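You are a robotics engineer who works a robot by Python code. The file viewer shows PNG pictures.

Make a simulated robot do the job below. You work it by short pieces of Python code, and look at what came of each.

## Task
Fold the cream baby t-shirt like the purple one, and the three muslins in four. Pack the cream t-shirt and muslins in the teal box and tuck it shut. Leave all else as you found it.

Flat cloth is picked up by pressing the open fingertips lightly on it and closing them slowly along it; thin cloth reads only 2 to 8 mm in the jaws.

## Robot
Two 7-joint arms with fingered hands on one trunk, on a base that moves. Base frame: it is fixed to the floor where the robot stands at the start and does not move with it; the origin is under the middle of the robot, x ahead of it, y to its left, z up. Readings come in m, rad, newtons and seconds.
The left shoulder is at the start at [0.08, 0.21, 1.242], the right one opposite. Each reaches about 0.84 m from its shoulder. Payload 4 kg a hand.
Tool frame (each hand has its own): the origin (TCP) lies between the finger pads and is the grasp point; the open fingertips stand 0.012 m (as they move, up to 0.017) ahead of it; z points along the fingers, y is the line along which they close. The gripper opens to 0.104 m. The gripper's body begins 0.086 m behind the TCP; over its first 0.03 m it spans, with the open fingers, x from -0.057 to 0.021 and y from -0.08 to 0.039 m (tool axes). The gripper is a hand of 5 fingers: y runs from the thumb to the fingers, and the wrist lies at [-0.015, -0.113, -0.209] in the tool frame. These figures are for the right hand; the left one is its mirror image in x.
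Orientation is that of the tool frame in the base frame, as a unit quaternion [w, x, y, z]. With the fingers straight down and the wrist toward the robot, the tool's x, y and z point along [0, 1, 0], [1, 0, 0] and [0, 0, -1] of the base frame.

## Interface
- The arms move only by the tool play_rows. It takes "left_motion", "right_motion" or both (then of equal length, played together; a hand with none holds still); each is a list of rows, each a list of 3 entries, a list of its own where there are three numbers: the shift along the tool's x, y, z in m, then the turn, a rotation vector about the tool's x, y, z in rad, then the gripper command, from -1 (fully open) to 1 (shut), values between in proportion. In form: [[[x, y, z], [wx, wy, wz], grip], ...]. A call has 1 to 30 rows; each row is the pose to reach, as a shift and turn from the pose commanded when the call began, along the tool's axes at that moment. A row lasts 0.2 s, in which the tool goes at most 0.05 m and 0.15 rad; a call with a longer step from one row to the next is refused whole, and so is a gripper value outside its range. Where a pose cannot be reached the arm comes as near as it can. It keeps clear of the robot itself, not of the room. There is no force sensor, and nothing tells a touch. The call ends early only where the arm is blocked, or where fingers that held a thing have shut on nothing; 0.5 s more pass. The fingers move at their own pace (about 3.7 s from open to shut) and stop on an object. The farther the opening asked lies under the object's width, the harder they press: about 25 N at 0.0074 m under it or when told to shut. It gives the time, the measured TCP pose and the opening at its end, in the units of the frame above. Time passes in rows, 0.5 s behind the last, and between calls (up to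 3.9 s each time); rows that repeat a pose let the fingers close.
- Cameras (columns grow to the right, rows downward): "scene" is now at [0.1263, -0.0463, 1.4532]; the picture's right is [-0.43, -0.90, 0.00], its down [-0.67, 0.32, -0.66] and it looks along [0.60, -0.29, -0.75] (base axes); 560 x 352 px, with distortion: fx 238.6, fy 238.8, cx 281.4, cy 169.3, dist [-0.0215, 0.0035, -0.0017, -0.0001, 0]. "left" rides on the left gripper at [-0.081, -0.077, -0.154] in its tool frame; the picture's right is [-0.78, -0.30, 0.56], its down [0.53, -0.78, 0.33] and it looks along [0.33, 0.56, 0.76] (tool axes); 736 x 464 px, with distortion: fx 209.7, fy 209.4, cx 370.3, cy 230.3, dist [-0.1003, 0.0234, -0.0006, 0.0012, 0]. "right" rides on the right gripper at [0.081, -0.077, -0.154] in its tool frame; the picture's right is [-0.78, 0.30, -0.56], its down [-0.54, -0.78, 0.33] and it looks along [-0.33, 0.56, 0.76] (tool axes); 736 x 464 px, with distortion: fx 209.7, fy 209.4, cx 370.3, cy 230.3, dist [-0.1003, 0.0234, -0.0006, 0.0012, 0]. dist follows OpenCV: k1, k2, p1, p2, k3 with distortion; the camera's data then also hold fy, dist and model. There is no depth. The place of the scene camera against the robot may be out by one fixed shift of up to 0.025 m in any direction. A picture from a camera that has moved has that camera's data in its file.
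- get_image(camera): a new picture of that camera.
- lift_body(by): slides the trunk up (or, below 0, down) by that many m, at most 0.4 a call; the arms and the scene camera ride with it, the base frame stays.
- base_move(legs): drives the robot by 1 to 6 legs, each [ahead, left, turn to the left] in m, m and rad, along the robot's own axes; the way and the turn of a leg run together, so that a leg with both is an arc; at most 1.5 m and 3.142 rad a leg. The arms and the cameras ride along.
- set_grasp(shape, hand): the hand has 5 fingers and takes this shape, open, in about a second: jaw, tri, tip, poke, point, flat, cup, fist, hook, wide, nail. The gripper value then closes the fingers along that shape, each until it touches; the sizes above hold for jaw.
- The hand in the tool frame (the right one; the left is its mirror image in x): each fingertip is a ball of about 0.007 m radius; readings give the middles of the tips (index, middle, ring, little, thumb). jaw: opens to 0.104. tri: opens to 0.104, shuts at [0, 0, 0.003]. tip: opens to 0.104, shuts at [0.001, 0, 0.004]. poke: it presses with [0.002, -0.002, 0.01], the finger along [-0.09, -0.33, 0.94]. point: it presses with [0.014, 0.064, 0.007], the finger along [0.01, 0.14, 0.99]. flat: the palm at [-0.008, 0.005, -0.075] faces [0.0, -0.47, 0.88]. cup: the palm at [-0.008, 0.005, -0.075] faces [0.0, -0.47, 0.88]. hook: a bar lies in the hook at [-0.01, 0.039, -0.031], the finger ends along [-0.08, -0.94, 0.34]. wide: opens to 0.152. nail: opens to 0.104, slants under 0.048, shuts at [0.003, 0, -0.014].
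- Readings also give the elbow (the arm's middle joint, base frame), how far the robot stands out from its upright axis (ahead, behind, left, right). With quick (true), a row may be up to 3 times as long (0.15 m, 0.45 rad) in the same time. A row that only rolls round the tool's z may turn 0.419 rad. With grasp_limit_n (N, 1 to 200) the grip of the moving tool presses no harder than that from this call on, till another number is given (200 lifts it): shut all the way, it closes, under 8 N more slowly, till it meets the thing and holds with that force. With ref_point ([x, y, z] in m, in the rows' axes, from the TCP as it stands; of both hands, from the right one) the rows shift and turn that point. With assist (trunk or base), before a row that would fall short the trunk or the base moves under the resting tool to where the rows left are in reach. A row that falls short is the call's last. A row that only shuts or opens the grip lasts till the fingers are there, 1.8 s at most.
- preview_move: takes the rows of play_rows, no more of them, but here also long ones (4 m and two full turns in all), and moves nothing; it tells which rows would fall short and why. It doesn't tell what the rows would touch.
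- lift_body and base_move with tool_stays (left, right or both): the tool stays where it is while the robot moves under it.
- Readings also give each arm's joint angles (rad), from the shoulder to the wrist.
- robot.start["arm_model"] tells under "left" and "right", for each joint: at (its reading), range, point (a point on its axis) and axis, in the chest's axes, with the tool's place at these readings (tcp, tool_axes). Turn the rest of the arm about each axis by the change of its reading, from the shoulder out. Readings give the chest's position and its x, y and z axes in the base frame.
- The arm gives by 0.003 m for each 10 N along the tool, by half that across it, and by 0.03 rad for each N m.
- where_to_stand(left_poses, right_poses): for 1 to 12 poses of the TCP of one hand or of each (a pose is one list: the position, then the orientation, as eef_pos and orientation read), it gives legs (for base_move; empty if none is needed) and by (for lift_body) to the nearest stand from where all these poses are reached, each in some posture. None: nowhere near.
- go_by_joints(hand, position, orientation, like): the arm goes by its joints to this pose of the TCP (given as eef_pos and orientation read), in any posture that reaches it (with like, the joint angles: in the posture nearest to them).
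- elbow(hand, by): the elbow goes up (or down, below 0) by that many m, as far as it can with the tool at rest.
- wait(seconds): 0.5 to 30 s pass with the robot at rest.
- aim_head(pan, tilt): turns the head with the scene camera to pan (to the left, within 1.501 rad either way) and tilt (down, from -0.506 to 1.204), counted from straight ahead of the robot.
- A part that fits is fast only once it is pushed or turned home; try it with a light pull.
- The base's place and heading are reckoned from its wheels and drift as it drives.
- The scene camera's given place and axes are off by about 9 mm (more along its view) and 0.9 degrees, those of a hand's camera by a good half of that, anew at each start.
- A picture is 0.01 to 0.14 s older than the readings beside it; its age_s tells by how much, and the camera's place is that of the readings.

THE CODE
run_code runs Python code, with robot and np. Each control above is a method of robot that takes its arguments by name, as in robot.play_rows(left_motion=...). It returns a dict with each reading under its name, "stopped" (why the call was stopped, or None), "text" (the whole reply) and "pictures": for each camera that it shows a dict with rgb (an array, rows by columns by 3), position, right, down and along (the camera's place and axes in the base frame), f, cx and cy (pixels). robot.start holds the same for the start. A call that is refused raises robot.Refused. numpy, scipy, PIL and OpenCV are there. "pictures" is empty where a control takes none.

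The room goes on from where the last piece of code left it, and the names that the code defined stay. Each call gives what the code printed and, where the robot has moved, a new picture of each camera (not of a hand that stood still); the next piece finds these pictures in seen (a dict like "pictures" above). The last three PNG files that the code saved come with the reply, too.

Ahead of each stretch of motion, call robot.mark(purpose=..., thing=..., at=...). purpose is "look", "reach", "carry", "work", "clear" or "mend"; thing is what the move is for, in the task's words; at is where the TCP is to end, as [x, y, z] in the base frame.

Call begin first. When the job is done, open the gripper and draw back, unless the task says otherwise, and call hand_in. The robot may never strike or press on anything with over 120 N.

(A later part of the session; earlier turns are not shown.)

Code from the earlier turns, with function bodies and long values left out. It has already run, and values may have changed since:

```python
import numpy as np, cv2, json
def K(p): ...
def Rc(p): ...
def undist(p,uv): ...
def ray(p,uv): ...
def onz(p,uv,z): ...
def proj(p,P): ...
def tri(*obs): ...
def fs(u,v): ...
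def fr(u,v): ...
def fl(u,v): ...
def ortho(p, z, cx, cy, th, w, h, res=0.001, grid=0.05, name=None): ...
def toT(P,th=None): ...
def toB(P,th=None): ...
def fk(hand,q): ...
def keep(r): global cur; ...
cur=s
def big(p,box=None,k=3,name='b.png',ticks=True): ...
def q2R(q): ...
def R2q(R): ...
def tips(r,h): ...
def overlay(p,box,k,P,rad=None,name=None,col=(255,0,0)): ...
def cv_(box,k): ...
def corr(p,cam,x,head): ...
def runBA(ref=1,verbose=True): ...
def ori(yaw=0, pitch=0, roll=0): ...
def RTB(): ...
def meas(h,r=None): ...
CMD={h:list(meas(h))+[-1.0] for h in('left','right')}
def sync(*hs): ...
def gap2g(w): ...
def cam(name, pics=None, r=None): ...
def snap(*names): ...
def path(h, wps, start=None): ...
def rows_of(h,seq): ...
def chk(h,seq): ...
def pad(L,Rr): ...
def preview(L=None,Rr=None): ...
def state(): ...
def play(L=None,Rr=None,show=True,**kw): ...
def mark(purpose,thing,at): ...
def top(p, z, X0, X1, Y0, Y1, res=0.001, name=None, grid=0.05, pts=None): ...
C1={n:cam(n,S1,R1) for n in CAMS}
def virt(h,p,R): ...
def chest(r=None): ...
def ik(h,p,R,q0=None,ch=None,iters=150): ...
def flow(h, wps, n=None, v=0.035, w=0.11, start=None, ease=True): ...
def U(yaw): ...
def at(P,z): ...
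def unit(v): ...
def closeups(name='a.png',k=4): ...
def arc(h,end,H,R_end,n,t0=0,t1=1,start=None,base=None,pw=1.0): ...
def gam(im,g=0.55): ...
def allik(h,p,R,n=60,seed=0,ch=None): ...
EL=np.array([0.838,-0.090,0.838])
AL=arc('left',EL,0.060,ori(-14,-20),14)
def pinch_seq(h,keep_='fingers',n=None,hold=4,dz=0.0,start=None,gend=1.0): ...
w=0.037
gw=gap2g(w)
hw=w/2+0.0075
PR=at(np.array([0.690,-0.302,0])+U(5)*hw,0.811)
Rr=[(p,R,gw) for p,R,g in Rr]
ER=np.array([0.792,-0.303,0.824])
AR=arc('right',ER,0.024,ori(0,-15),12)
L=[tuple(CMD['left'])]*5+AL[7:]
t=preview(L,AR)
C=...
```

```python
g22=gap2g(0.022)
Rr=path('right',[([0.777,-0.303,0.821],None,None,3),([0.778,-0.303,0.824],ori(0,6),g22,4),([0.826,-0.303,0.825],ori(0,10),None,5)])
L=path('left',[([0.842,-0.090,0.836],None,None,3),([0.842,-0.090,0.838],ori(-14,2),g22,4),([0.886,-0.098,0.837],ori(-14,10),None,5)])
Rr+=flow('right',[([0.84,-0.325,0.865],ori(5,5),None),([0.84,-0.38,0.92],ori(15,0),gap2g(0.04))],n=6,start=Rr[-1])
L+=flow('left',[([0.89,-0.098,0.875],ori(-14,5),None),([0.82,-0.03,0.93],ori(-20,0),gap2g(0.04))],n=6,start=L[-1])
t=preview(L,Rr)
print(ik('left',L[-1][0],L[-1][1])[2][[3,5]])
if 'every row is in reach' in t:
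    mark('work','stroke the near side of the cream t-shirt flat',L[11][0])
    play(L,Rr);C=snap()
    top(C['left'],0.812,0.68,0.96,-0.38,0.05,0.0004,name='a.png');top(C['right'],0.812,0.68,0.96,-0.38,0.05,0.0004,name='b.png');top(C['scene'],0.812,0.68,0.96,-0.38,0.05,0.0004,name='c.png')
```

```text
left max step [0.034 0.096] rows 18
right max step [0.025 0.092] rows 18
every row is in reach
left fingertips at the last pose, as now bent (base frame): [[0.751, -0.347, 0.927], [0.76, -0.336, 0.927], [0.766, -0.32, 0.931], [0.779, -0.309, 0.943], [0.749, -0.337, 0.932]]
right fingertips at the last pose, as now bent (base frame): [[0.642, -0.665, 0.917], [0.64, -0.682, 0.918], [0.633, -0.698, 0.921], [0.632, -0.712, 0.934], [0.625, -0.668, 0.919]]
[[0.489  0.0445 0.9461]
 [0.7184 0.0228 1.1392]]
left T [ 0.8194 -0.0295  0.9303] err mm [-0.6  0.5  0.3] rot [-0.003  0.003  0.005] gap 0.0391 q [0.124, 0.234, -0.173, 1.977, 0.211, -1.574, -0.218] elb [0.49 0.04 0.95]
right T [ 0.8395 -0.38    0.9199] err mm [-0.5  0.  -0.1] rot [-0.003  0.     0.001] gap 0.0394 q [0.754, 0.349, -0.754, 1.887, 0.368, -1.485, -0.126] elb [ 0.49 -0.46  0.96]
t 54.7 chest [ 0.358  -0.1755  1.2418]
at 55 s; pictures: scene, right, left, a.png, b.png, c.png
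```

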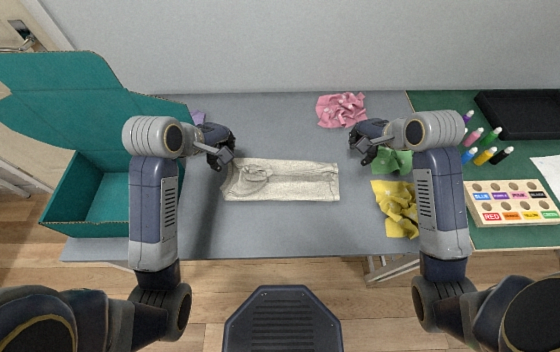

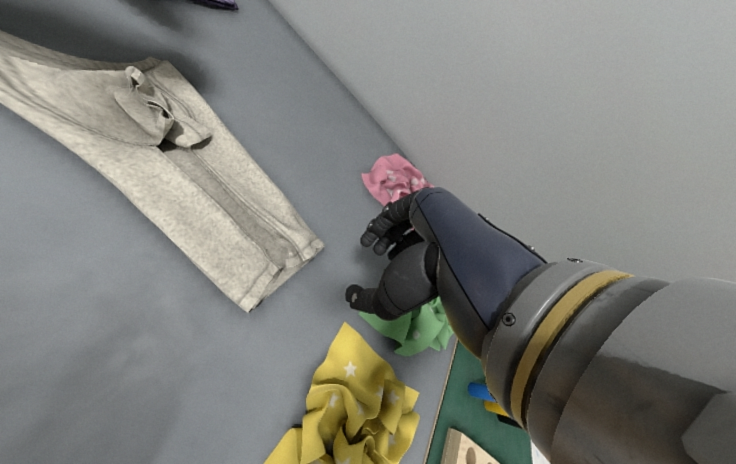

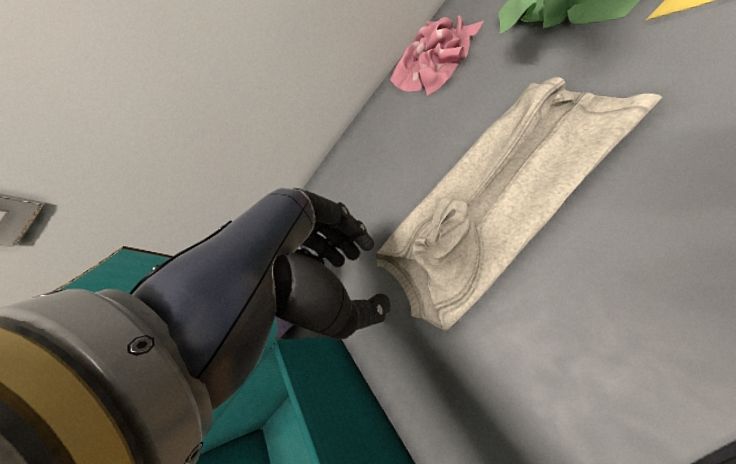

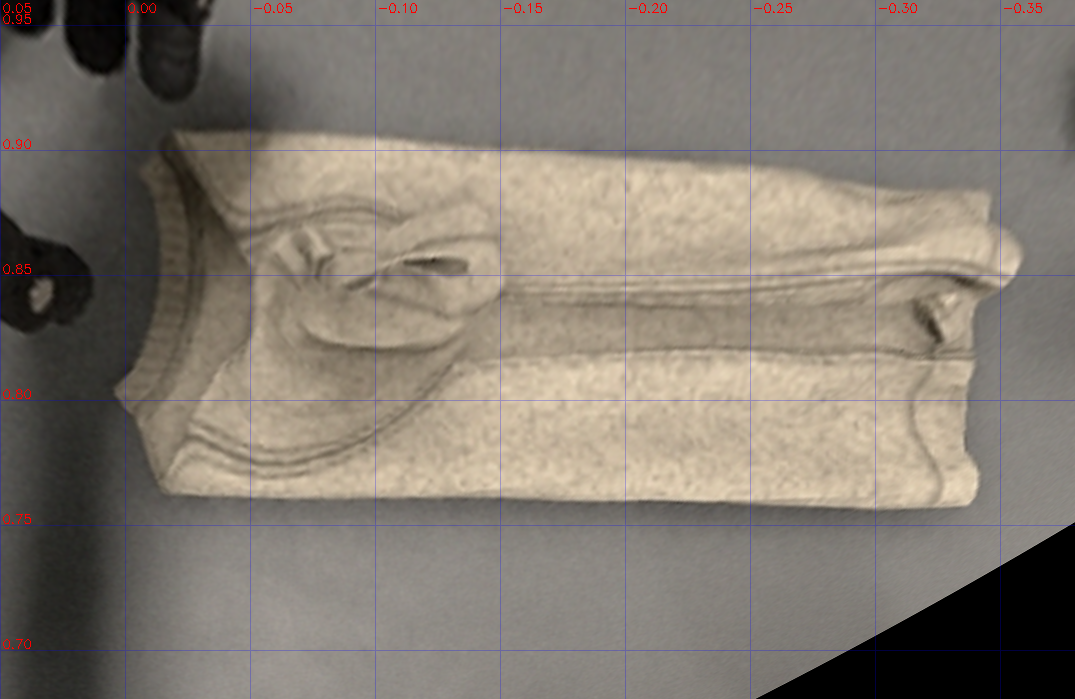

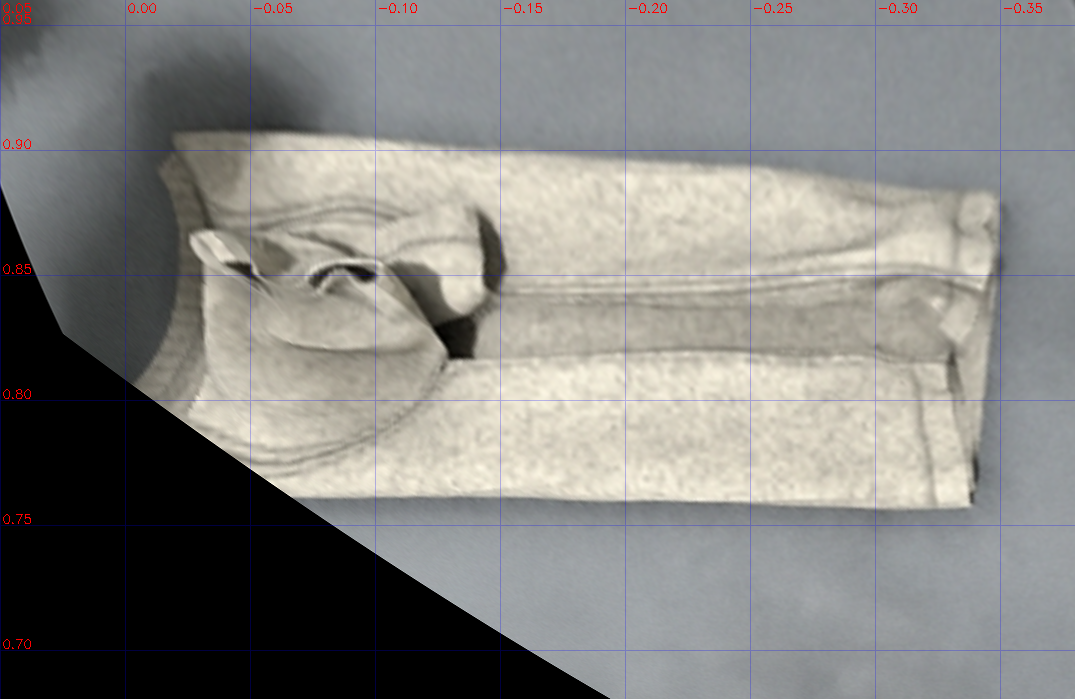

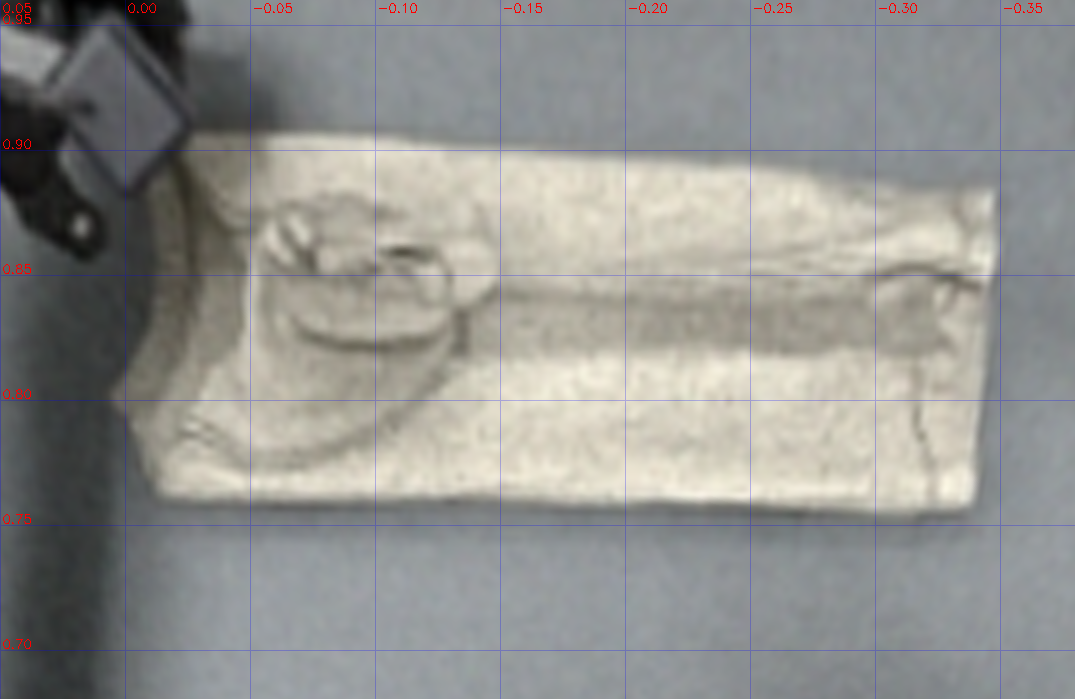

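```python
w=0.040;gw=gap2g(w);hw=w/2+0.0075
yr=86
PR=at(np.array([0.822,-0.351,0])+U(yr)*hw,0.8125)
Rr=flow('right',[(PR+[0,-0.004,0.04],ori(yr,6),gw),(PR,None,None)],n=15)
L=flow('left',[([0.68,0.05,0.97],ori(-20,0),None)],n=15)
ER=np.array([0.836,-0.052,0.846])
AR=arc('right',ER,0.112,ori(yr,-20),16,start=Rr[-1])
t=preview(L,Rr);t=preview(None,Rr+AR)
def best(h,P,R,dY=0,dX=0,dz=0,n=25):
    cp,cR=chest();o=allik(h,P,R,n,ch=(cp+[dX,dY,dz],cR))
    return (round(o[0][0],2),o[0][1].round(2).tolist(),o[0][2][3].round(2).tolist()) if o else None
for dY in(0,0.15,0.3):
    print(dY,'R90',best('right',[0.77,0.31,0.83],ori(90,-10),dY),best('right',[0.77,0.17,1.13],ori(90,0),dY))
    print(dY,'L-90',best('left',[0.77,0.18,0.83],ori(-90,-10),dY),best('left',[0.77,0.33,1.13],ori(-90,0),dY))
    print(dY,'L0',best('left',[0.81,0.25,0.83],ori(0,-10),dY),best('left',[0.70,0.25,1.13],ori(0,0),dY))
```

```text
left max step [0.014 0.   ] rows 15
right max step [0.022 0.112] rows 15
every row is in reach
left fingertips at the last pose, as now bent (base frame): [[0.663, -0.234, 0.967], [0.675, -0.221, 0.967], [0.687, -0.209, 0.971], [0.698, -0.2, 0.983], [0.627, -0.192, 0.968]]
right fingertips at the last pose, as now bent (base frame): [[0.645, -0.584, 0.812], [0.66, -0.592, 0.812], [0.675, -0.6, 0.816], [0.689, -0.606, 0.828], [0.626, -0.636, 0.807]]
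right max step [0.032 0.112] rows 31
right hand would fall short: row 16 (row 16: the arm would meet the other arm; short by 0.012 m and 0.017 rad; the last pose is in reach with the trunk moved by -0.05 m; with assist the robot looks for a place from which the rows are in reach)
right fingertips at the last pose, as now bent (base frame): [[0.758, -0.341, 0.834], [0.773, -0.348, 0.834], [0.789, -0.354, 0.837], [0.805, -0.356, 0.848], [0.741, -0.389, 0.853]]
0 R90 None (0.46, [-0.78, 1.53, -0.54, 0.49, 0.91, -1.38, -0.5], [0.66, -0.18, 1.21])
0 L-90 (0.59, [1.28, 1.2, -1.79, 1.31, 1.74, -1.26, -1.6], [0.5, 0.31, 1.14]) (0.12, [1.21, 1.91, -1.98, 0.74, -0.47, 1.88, 1.12], [0.52, 0.3, 1.35])
0 L0 (0.62, [-0.18, 0.95, 1.59, 1.46, -0.49, -1.38, -1.37], [0.67, -0.03, 1.07]) (0.14, [1.61, 1.11, -0.7, 2.0, 1.32, -1.86, 0.04], [0.41, 0.3, 1.09])
0.15 R90 None (0.64, [-0.14, 1.53, -1.13, 1.23, 1.53, -1.34, -0.25], [0.73, -0.21, 1.22])
code10:20: RuntimeWarning: divide by zero encountered in scalar divide
  dq*=min(1,0.2/np.abs(dq).max());q=np.clip(q+dq,rg[:,0]+0.02,rg[:,1]-0.02)
0.15 L-90 (0.7, [1.06, 1.17, -1.86, 1.55, -1.54, 1.05, 2.01], [0.56, 0.44, 1.13]) (0.31, [1.34, 1.86, -1.57, 1.35, -0.65, 1.61, 1.63], [0.49, 0.47, 1.33])
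0.15 L0 (0.6, [1.05, 0.25, -0.91, 1.73, 0.24, -1.4, -0.08], [0.45, 0.25, 0.95]) (0.08, [1.34, 1.24, -0.77, 2.35, 1.34, -1.93, 0.7], [0.49, 0.46, 1.13])
0.3 R90 (0.95, [-0.24, 0.98, -1.24, 0.98, 1.12, -1.06, -0.48], [0.68, -0.05, 1.07]) (0.33, [0.44, 1.83, -1.47, 1.59, 2.1, -1.07, -0.45], [0.69, -0.23, 1.32])
0.3 L-90 (0.53, [0.58, 1.31, -1.99, 1.54, -1.53, 0.76, 2.47], [0.67, 0.51, 1.17]) (0.28, [1.17, 1.88, -1.5, 1.65, -0.68, 1.31, 2.02], [0.53, 0.61, 1.33])
0.3 L0 (0.62, [-1.16, 0.3, 1.13, 1.73, -0.28, -1.38, -0.02], [0.45, 0.25, 0.95]) (0.21, [-1.52, 1.53, 0.97, 2.36, -1.5, -1.58, -0.8], [0.43, 0.04, 1.22])
at 55 s; pictures: scene
```

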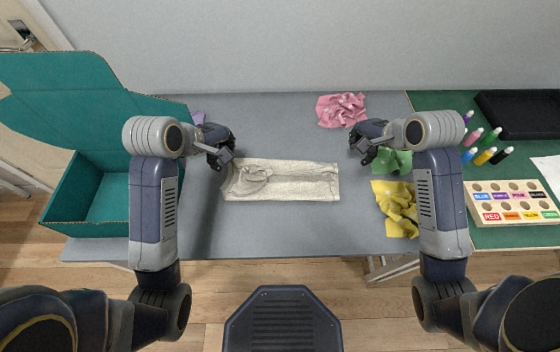

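```python
mark('reach','cream t-shirt, hem',PR)
play(L,Rr);C=snap()
big(C['right'],(200,100,500,400),4,'a.png');top(C['right'],0.808,0.72,0.92,-0.40,-0.20,0.0002,grid=0.02,name='b.png',pts=toT(tips(cur,'right')));print(np.array(cur['right_fingertips'])[[0,1,4]])
```

```text
left T [0.6786 0.0503 0.9705] err mm [-1.4  0.3  0.5] rot [-0.003  0.001  0.002] gap 0.0391 q [0.394, -0.04, 0.077, 2.445, 0.483, -1.885, -0.539] elb [0.41 0.02 0.94]
right T [ 0.8234 -0.3234  0.8148] err mm [-0.5  0.1  2.3] rot [ 0.004  0.001 -0.001] gap 0.04 q [0.693, 0.529, -0.824, 1.253, 1.119, -1.517, -1.429] elb [ 0.53 -0.49  0.98]
t 58.2 chest [ 0.3568 -0.1753  1.2427]
[[ 0.006   0.0272  0.0045]
 [-0.011   0.0269  0.005 ]
 [ 0.0001 -0.0278  0.0033]]
at 59 s; pictures: scene, right, left, a.png, b.png
```

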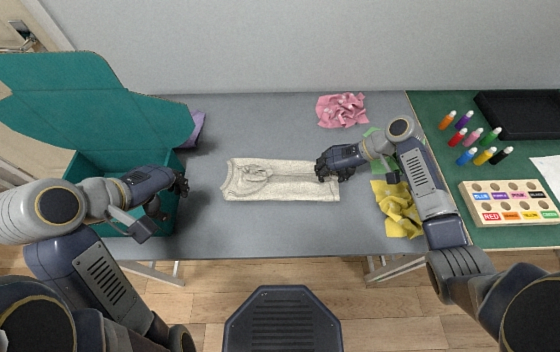

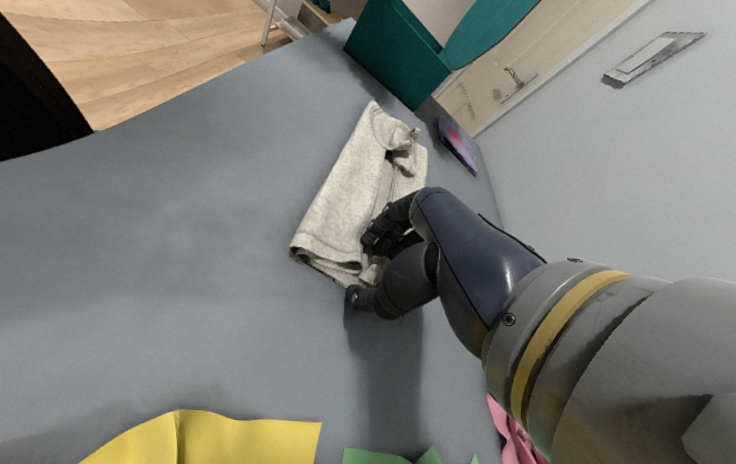

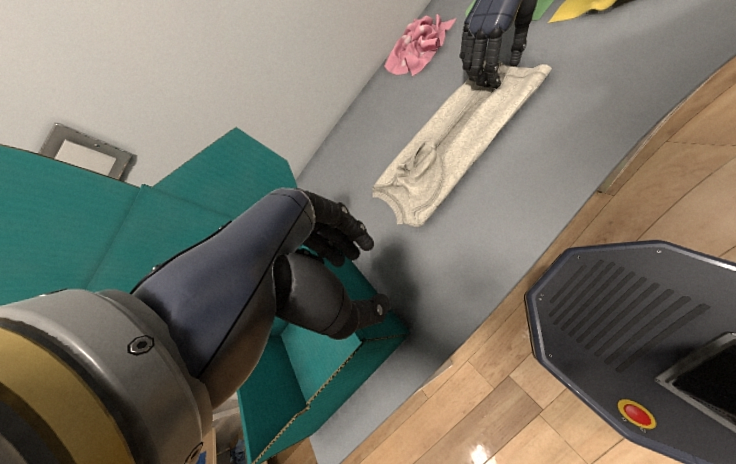

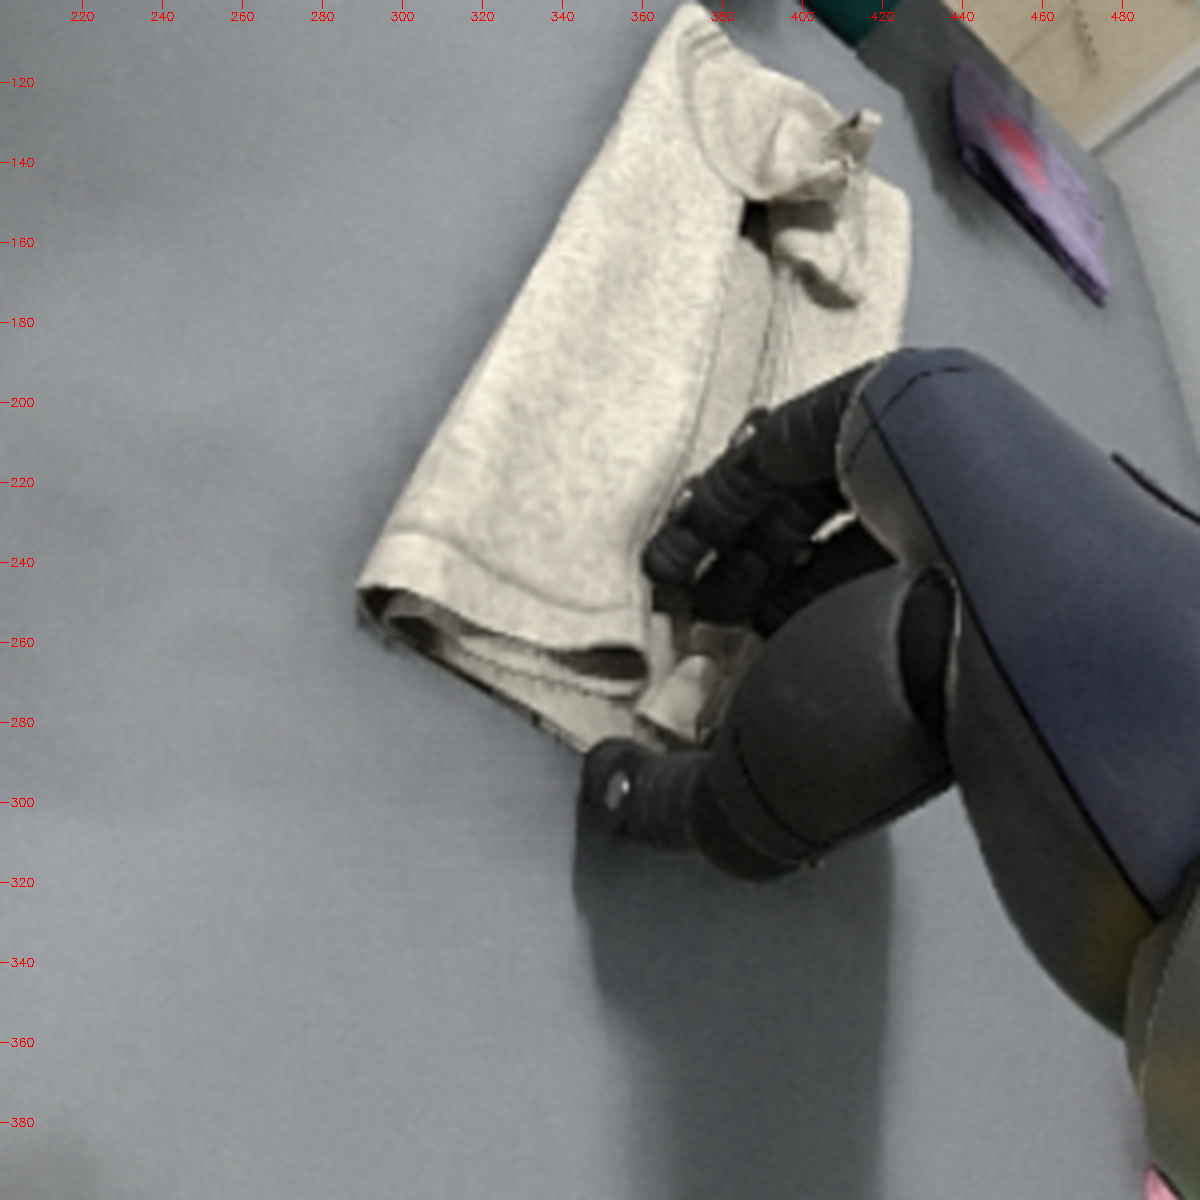

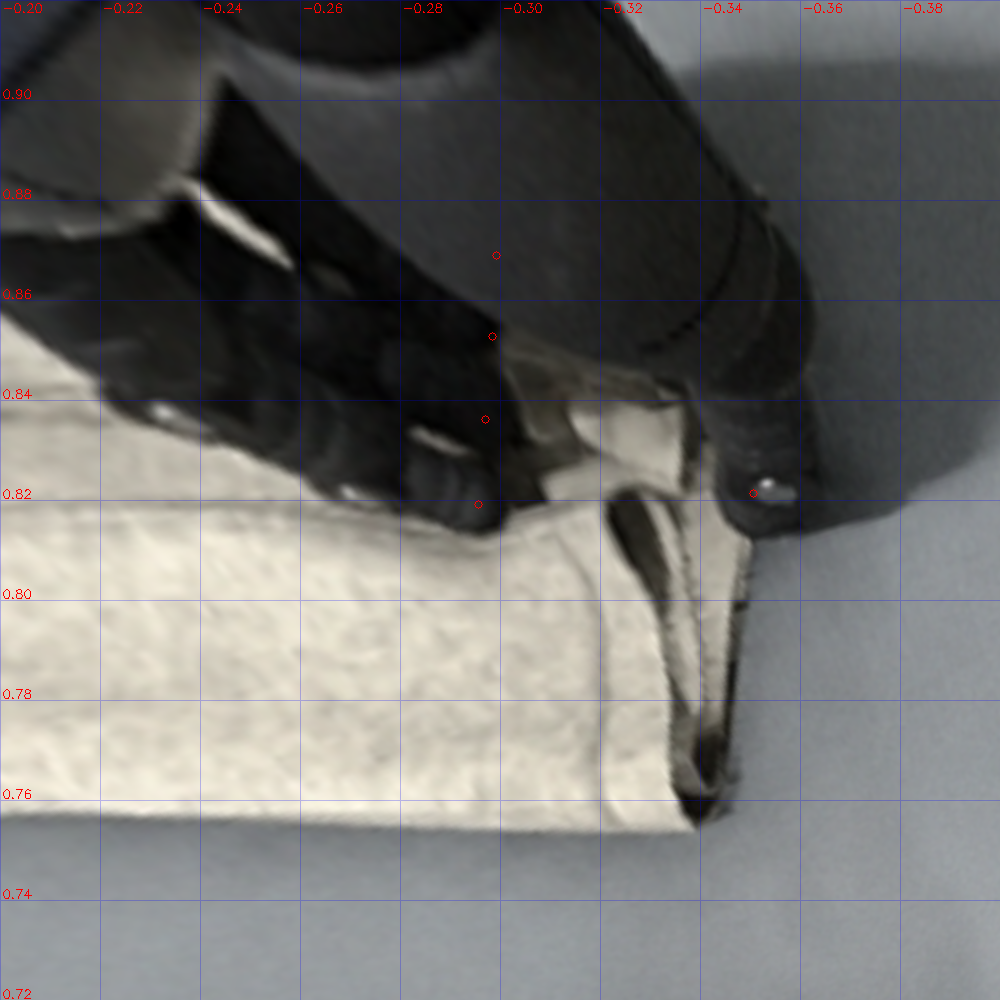

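```python
mark('work','fold the cream t-shirt in half',ER)
Rr=pinch_seq('right','fingers',dz=0.0008)
play(None,Rr,grasp_limit_n=8);print(np.array(cur['right_fingertips'])[[0,1,4]]);C=snap()
big(C['right'],(260,160,460,360),4,'a.png');big(C['left'],(360,0,600,240),4,'b.png')
AR=arc('right',ER,0.108,ori(yr,-20),16);t=preview(None,AR)
```

```text
left T [0.6794 0.0503 0.9704] err mm [-0.6  0.3  0.4] rot [-0.003  0.001  0.002] gap 0.0391 q [0.393, -0.037, 0.075, 2.445, 0.482, -1.887, -0.538] elb [0.41 0.02 0.94]
right T [ 0.8249 -0.3037  0.8137] err mm [-0.3  0.9  0.4] rot [ 0.003  0.003 -0.001] gap 0.0139 q [0.651, 0.522, -0.827, 1.258, 1.112, -1.485, -1.393] elb [ 0.53 -0.48  0.98]
t 61.3 chest [ 0.3575 -0.1753  1.2426]
[[ 0.0056  0.0094  0.0034]
 [-0.0114  0.0121  0.0021]
 [ 0.0007 -0.0066  0.    ]]
right max step [0.03  0.034] rows 16
every row is in reach
right fingertips at the last pose, as now bent (base frame): [[0.751, -0.355, 0.84], [0.767, -0.36, 0.84], [0.782, -0.37, 0.843], [0.797, -0.37, 0.854], [0.749, -0.37, 0.849]]
at 61 s; pictures: scene, right, a.png, b.png
```

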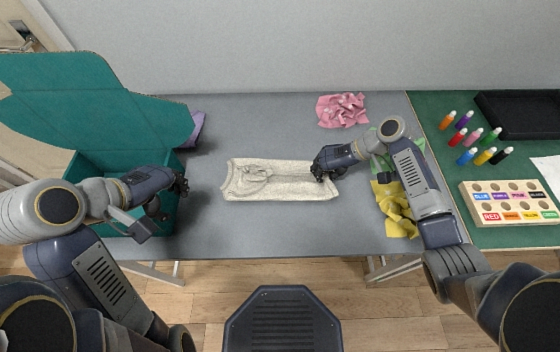

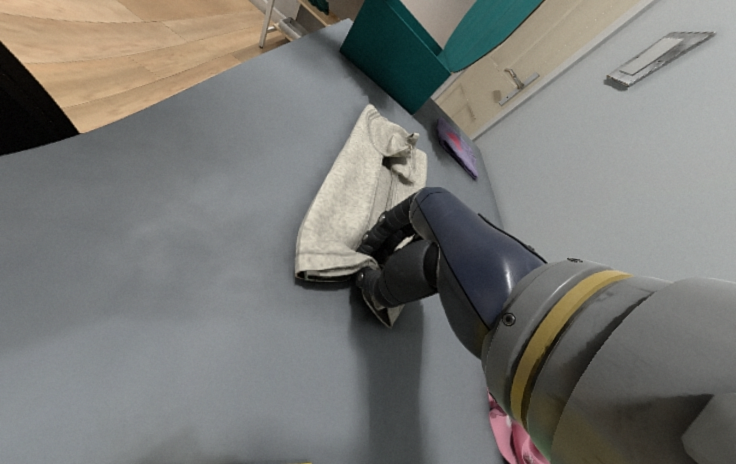

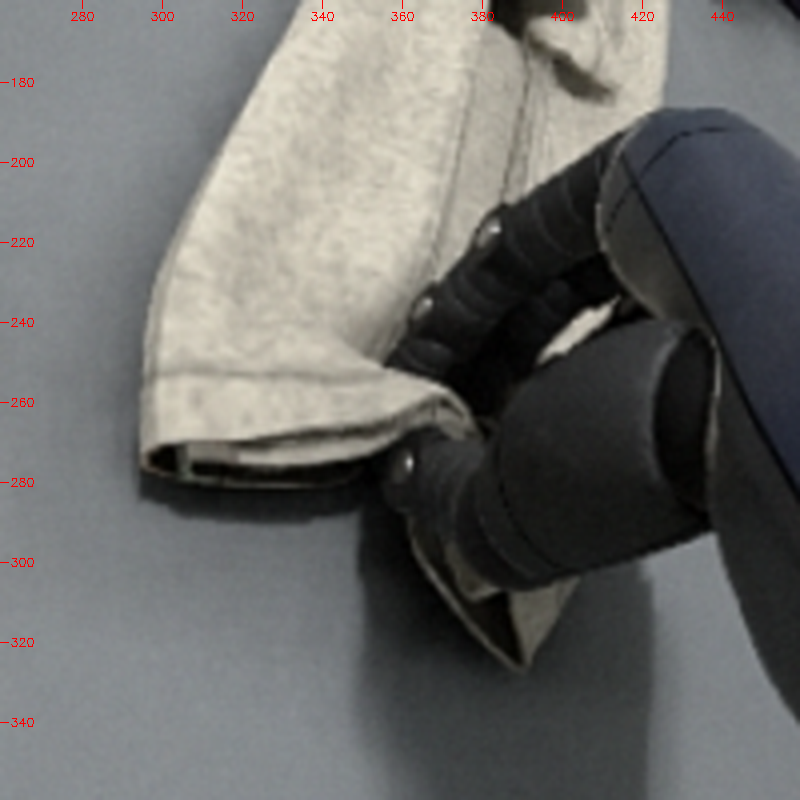

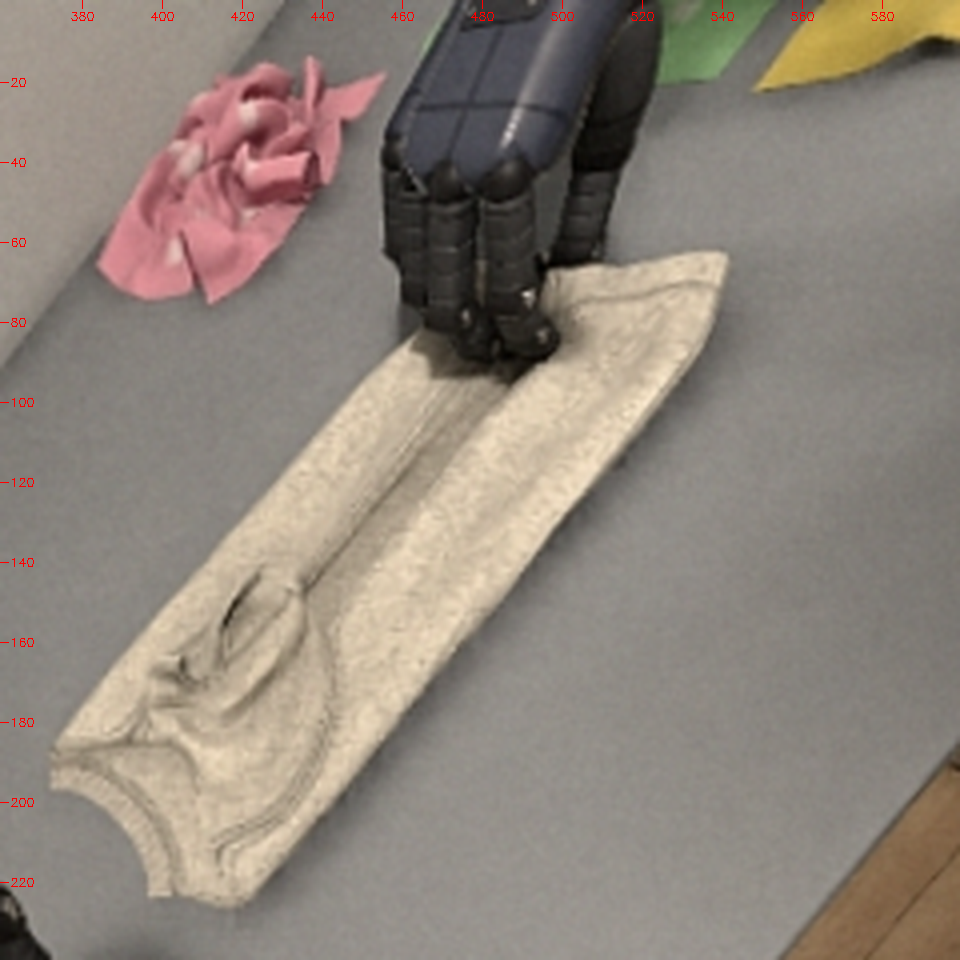

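```python
play(None,AR);C=snap()
big(C['right'],(160,100,560,464),3,'a.png');big(C['left'],(320,40,600,300),4,'b.png');top(C['scene'],0.815,0.68,0.96,-0.38,0.05,0.0004,name='c.png');
```

```text
left T [0.6795 0.0515 0.9704] err mm [-0.5  1.5  0.4] rot [-0.003  0.001  0.002] gap 0.0391 q [0.394, -0.033, 0.077, 2.447, 0.485, -1.894, -0.538] elb [0.41 0.02 0.94]
right T [ 0.8349 -0.0507  0.8461] err mm [-1.1  1.3  0.1] rot [ 0.001  0.005 -0.002] gap 0.0034 q [-0.288, 0.997, -0.937, 0.827, 0.911, -1.325, -0.606] elb [ 0.67 -0.33  1.07]
t 65.8 chest [ 0.358  -0.1743  1.2418]
at 66 s; pictures: scene, right, a.png, b.png, c.png
```

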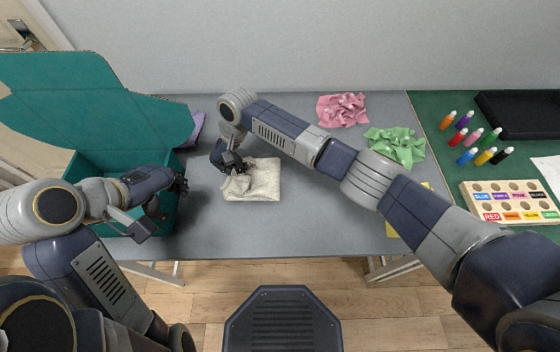

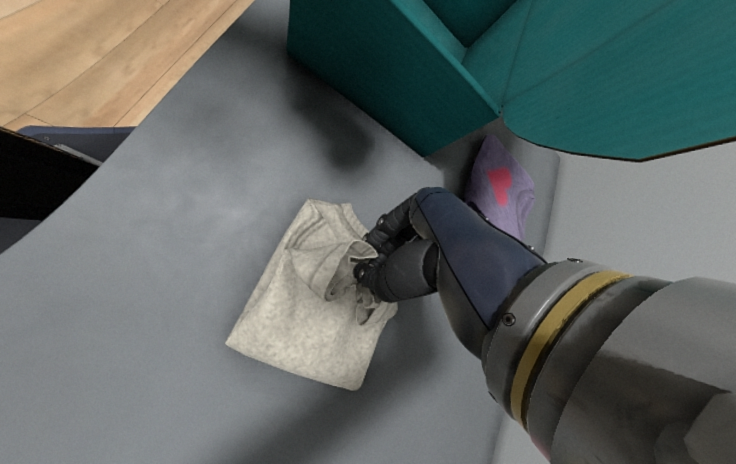

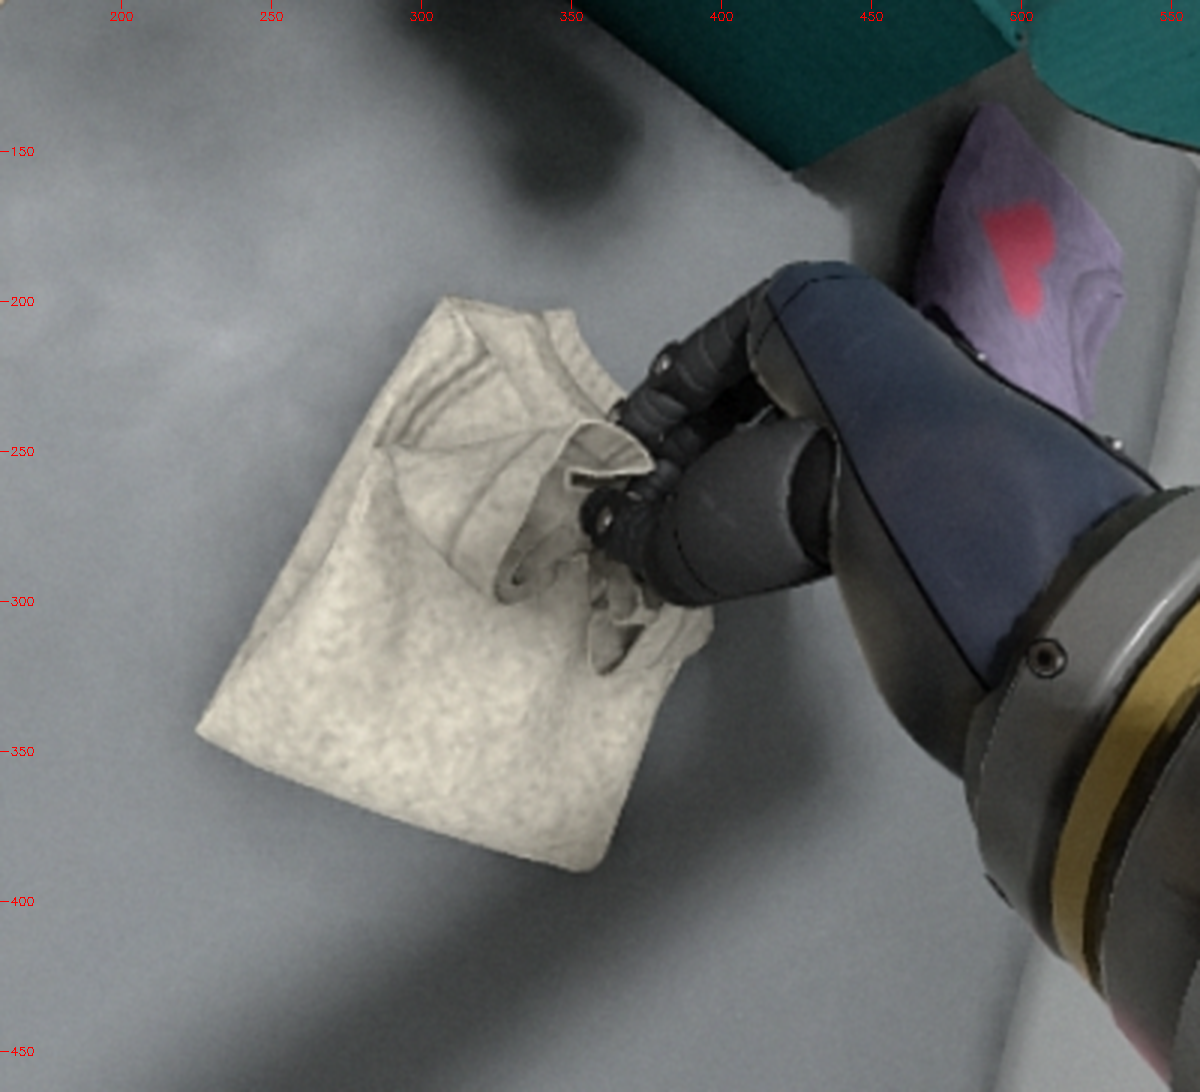

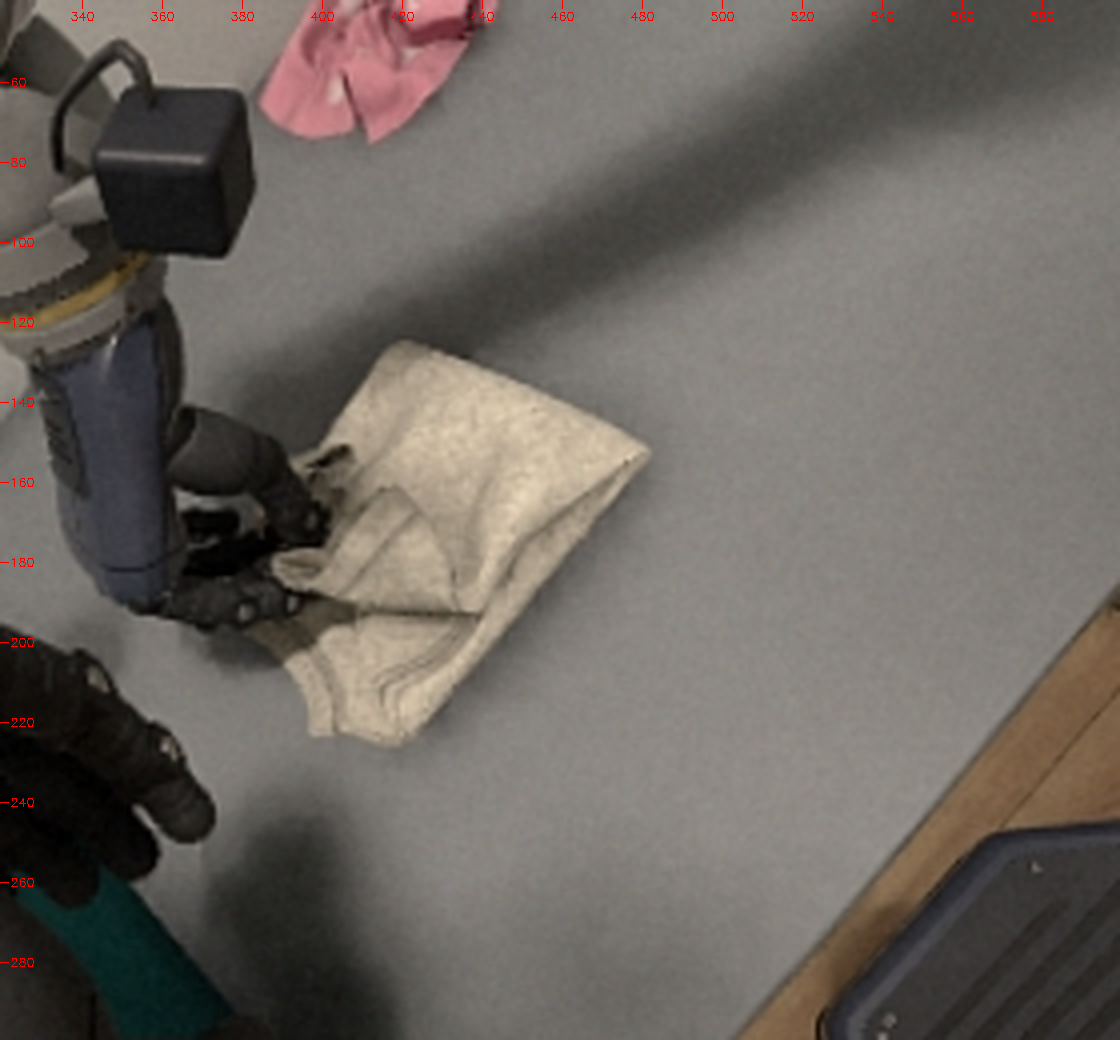

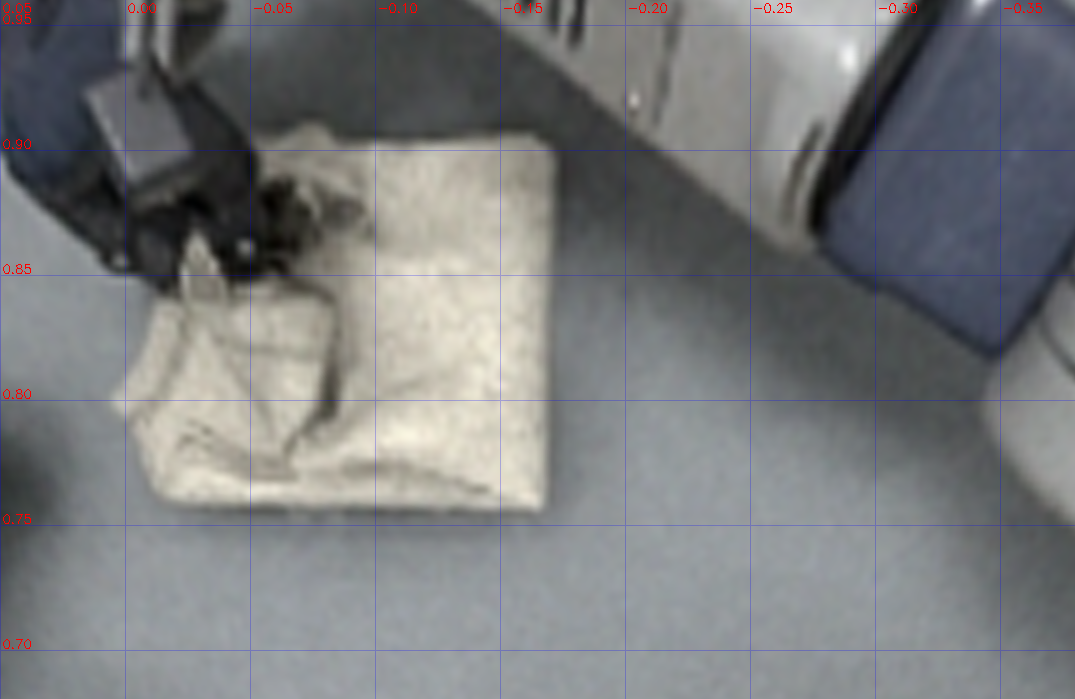

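```python
g26=gap2g(0.028)
Rr=path('right',[([0.834,-0.058,0.842],None,None,2),([0.832,-0.060,0.845],ori(yr,4),g26,5),([0.828,0.005,0.842],ori(yr,12),None,6)])
Rr+=flow('right',[([0.825,0.0,0.875],ori(yr,8),None),([0.82,-0.08,0.92],ori(70,0),gap2g(0.04))],n=6,start=Rr[-1])
t=preview(None,Rr)
if 'every row is in reach' in t:
    mark('work','stroke the hem of the cream t-shirt flat',Rr[12][0])
    play(None,Rr);C=snap()
    big(C['right'],(160,100,560,464),3,'a.png');big(C['left'],(320,40,600,300),4,'b.png');top(C['scene'],0.815,0.68,0.96,-0.38,0.05,0.0004,name='c.png');
```

```text
right max step [0.026 0.084] rows 19
every row is in reach
right fingertips at the last pose, as now bent (base frame): [[0.729, -0.374, 0.917], [0.74, -0.387, 0.918], [0.75, -0.401, 0.921], [0.763, -0.41, 0.933], [0.723, -0.388, 0.919]]
left T [0.6797 0.0514 0.9705] err mm [-0.3  1.4  0.5] rot [-0.003  0.001  0.002] gap 0.0391 q [0.394, -0.033, 0.077, 2.445, 0.485, -1.894, -0.538] elb [0.41 0.02 0.94]
right T [ 0.8191 -0.0799  0.9209] err mm [-0.9  0.1  0.9] rot [ 0.    -0.     0.004] gap 0.0384 q [0.058, 0.744, -0.88, 1.456, 0.789, -1.306, -0.319] elb [ 0.63 -0.41  1.01]
t 70.5 chest [ 0.3579 -0.1745  1.242 ]
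at 71 s; pictures: scene, right, a.png, b.png, c.png
```

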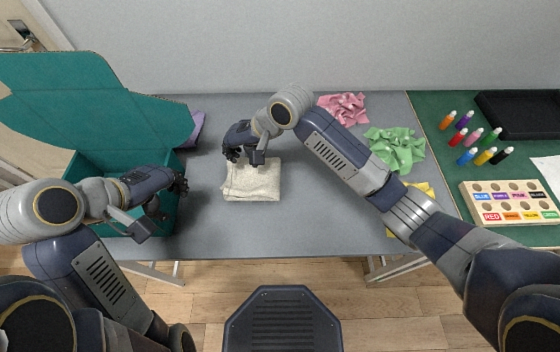

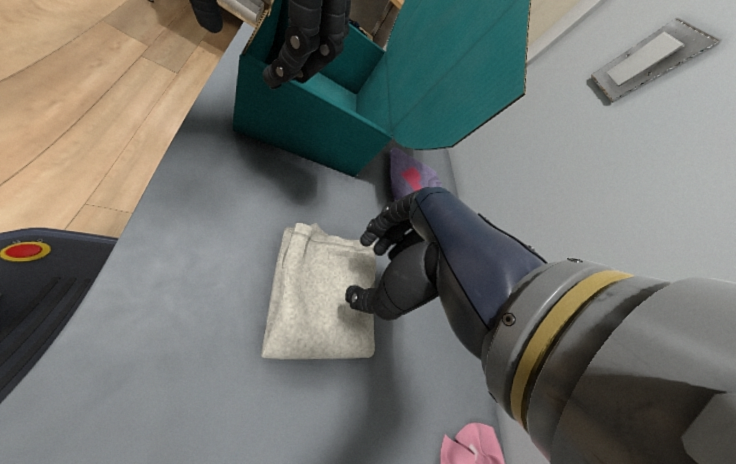

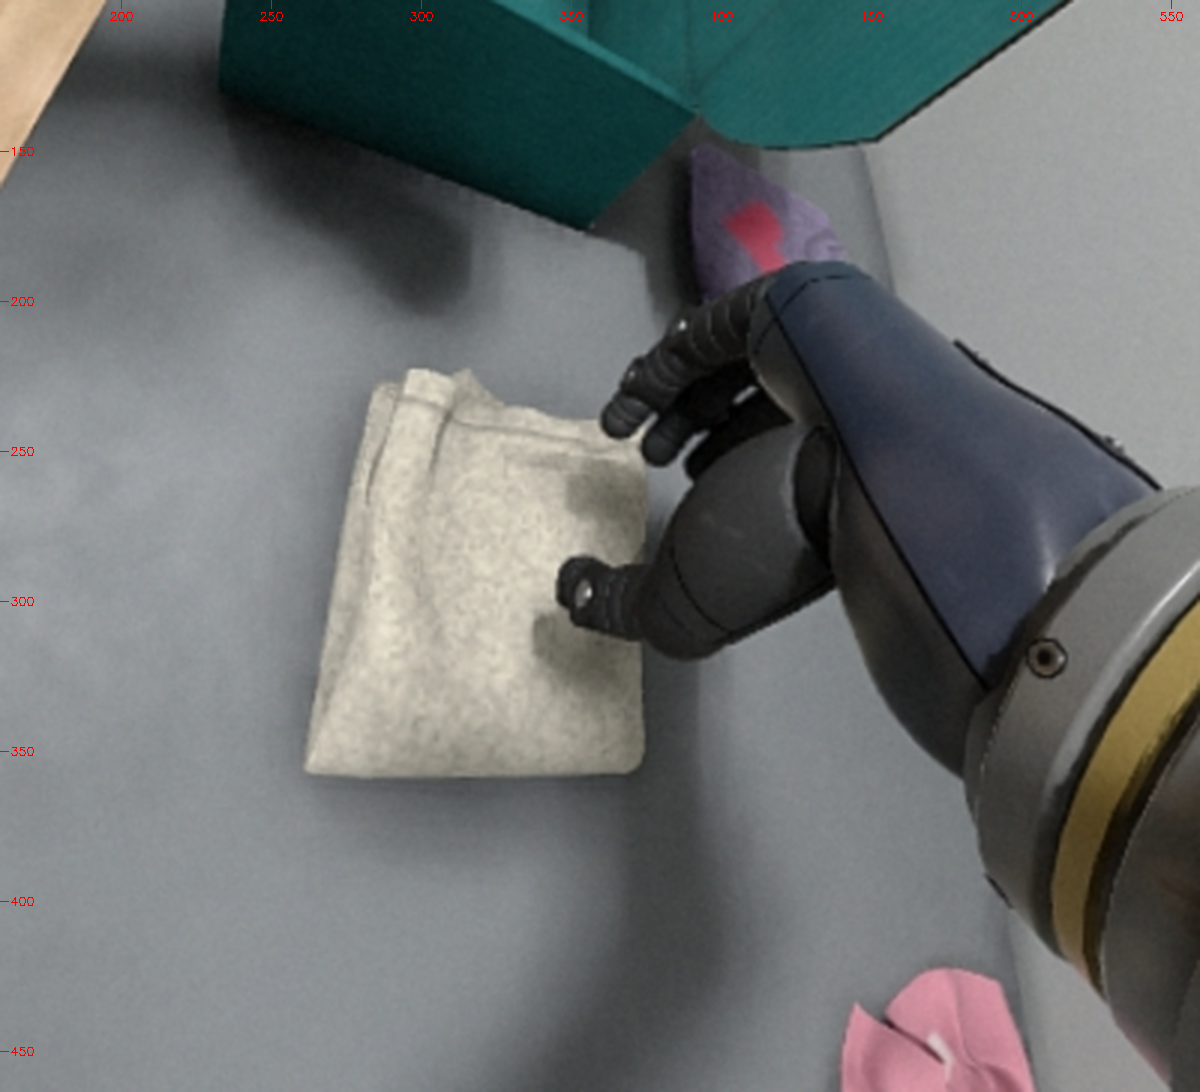

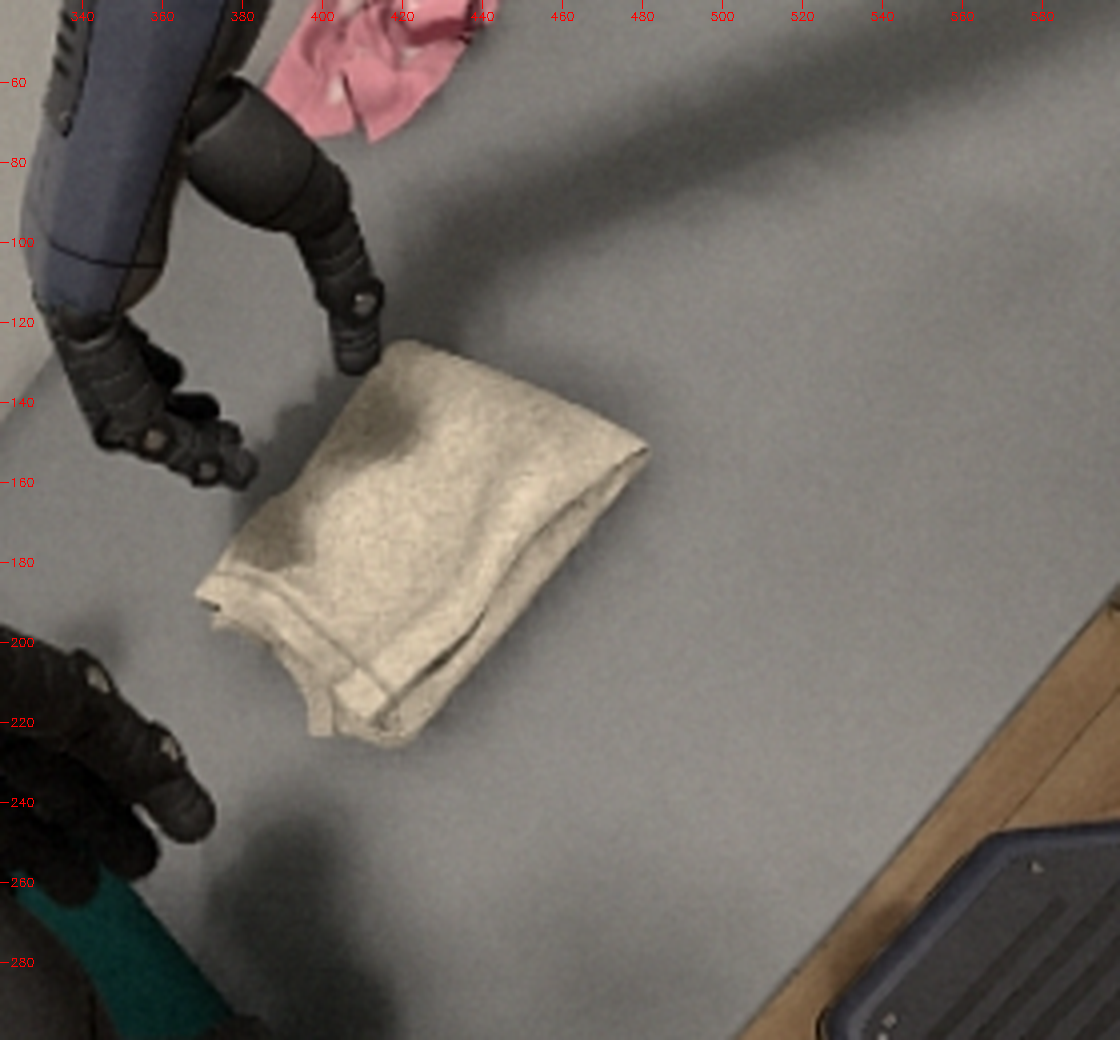

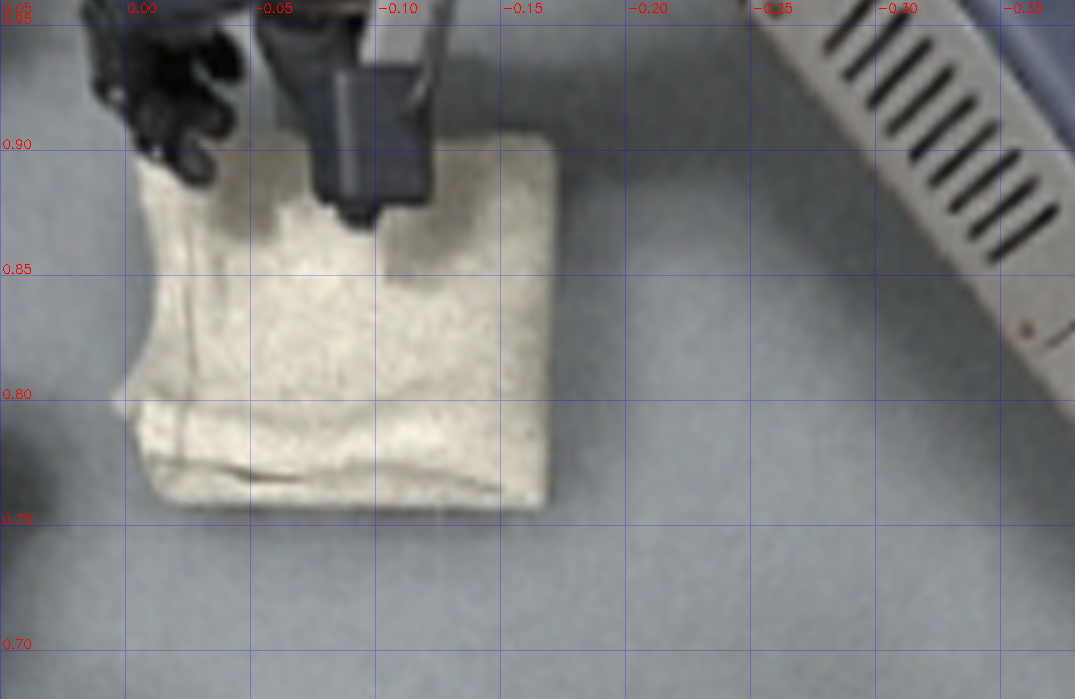

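```python
big(C['right'],(200,0,560,200),4,'a.png');big(C1['scene'],(0,40,210,250),6,'b.png');big(C['left'],(0,100,440,464),3,'c.png');
C5=C
```

```text
at 71 s; pictures: a.png, b.png, c.png
```

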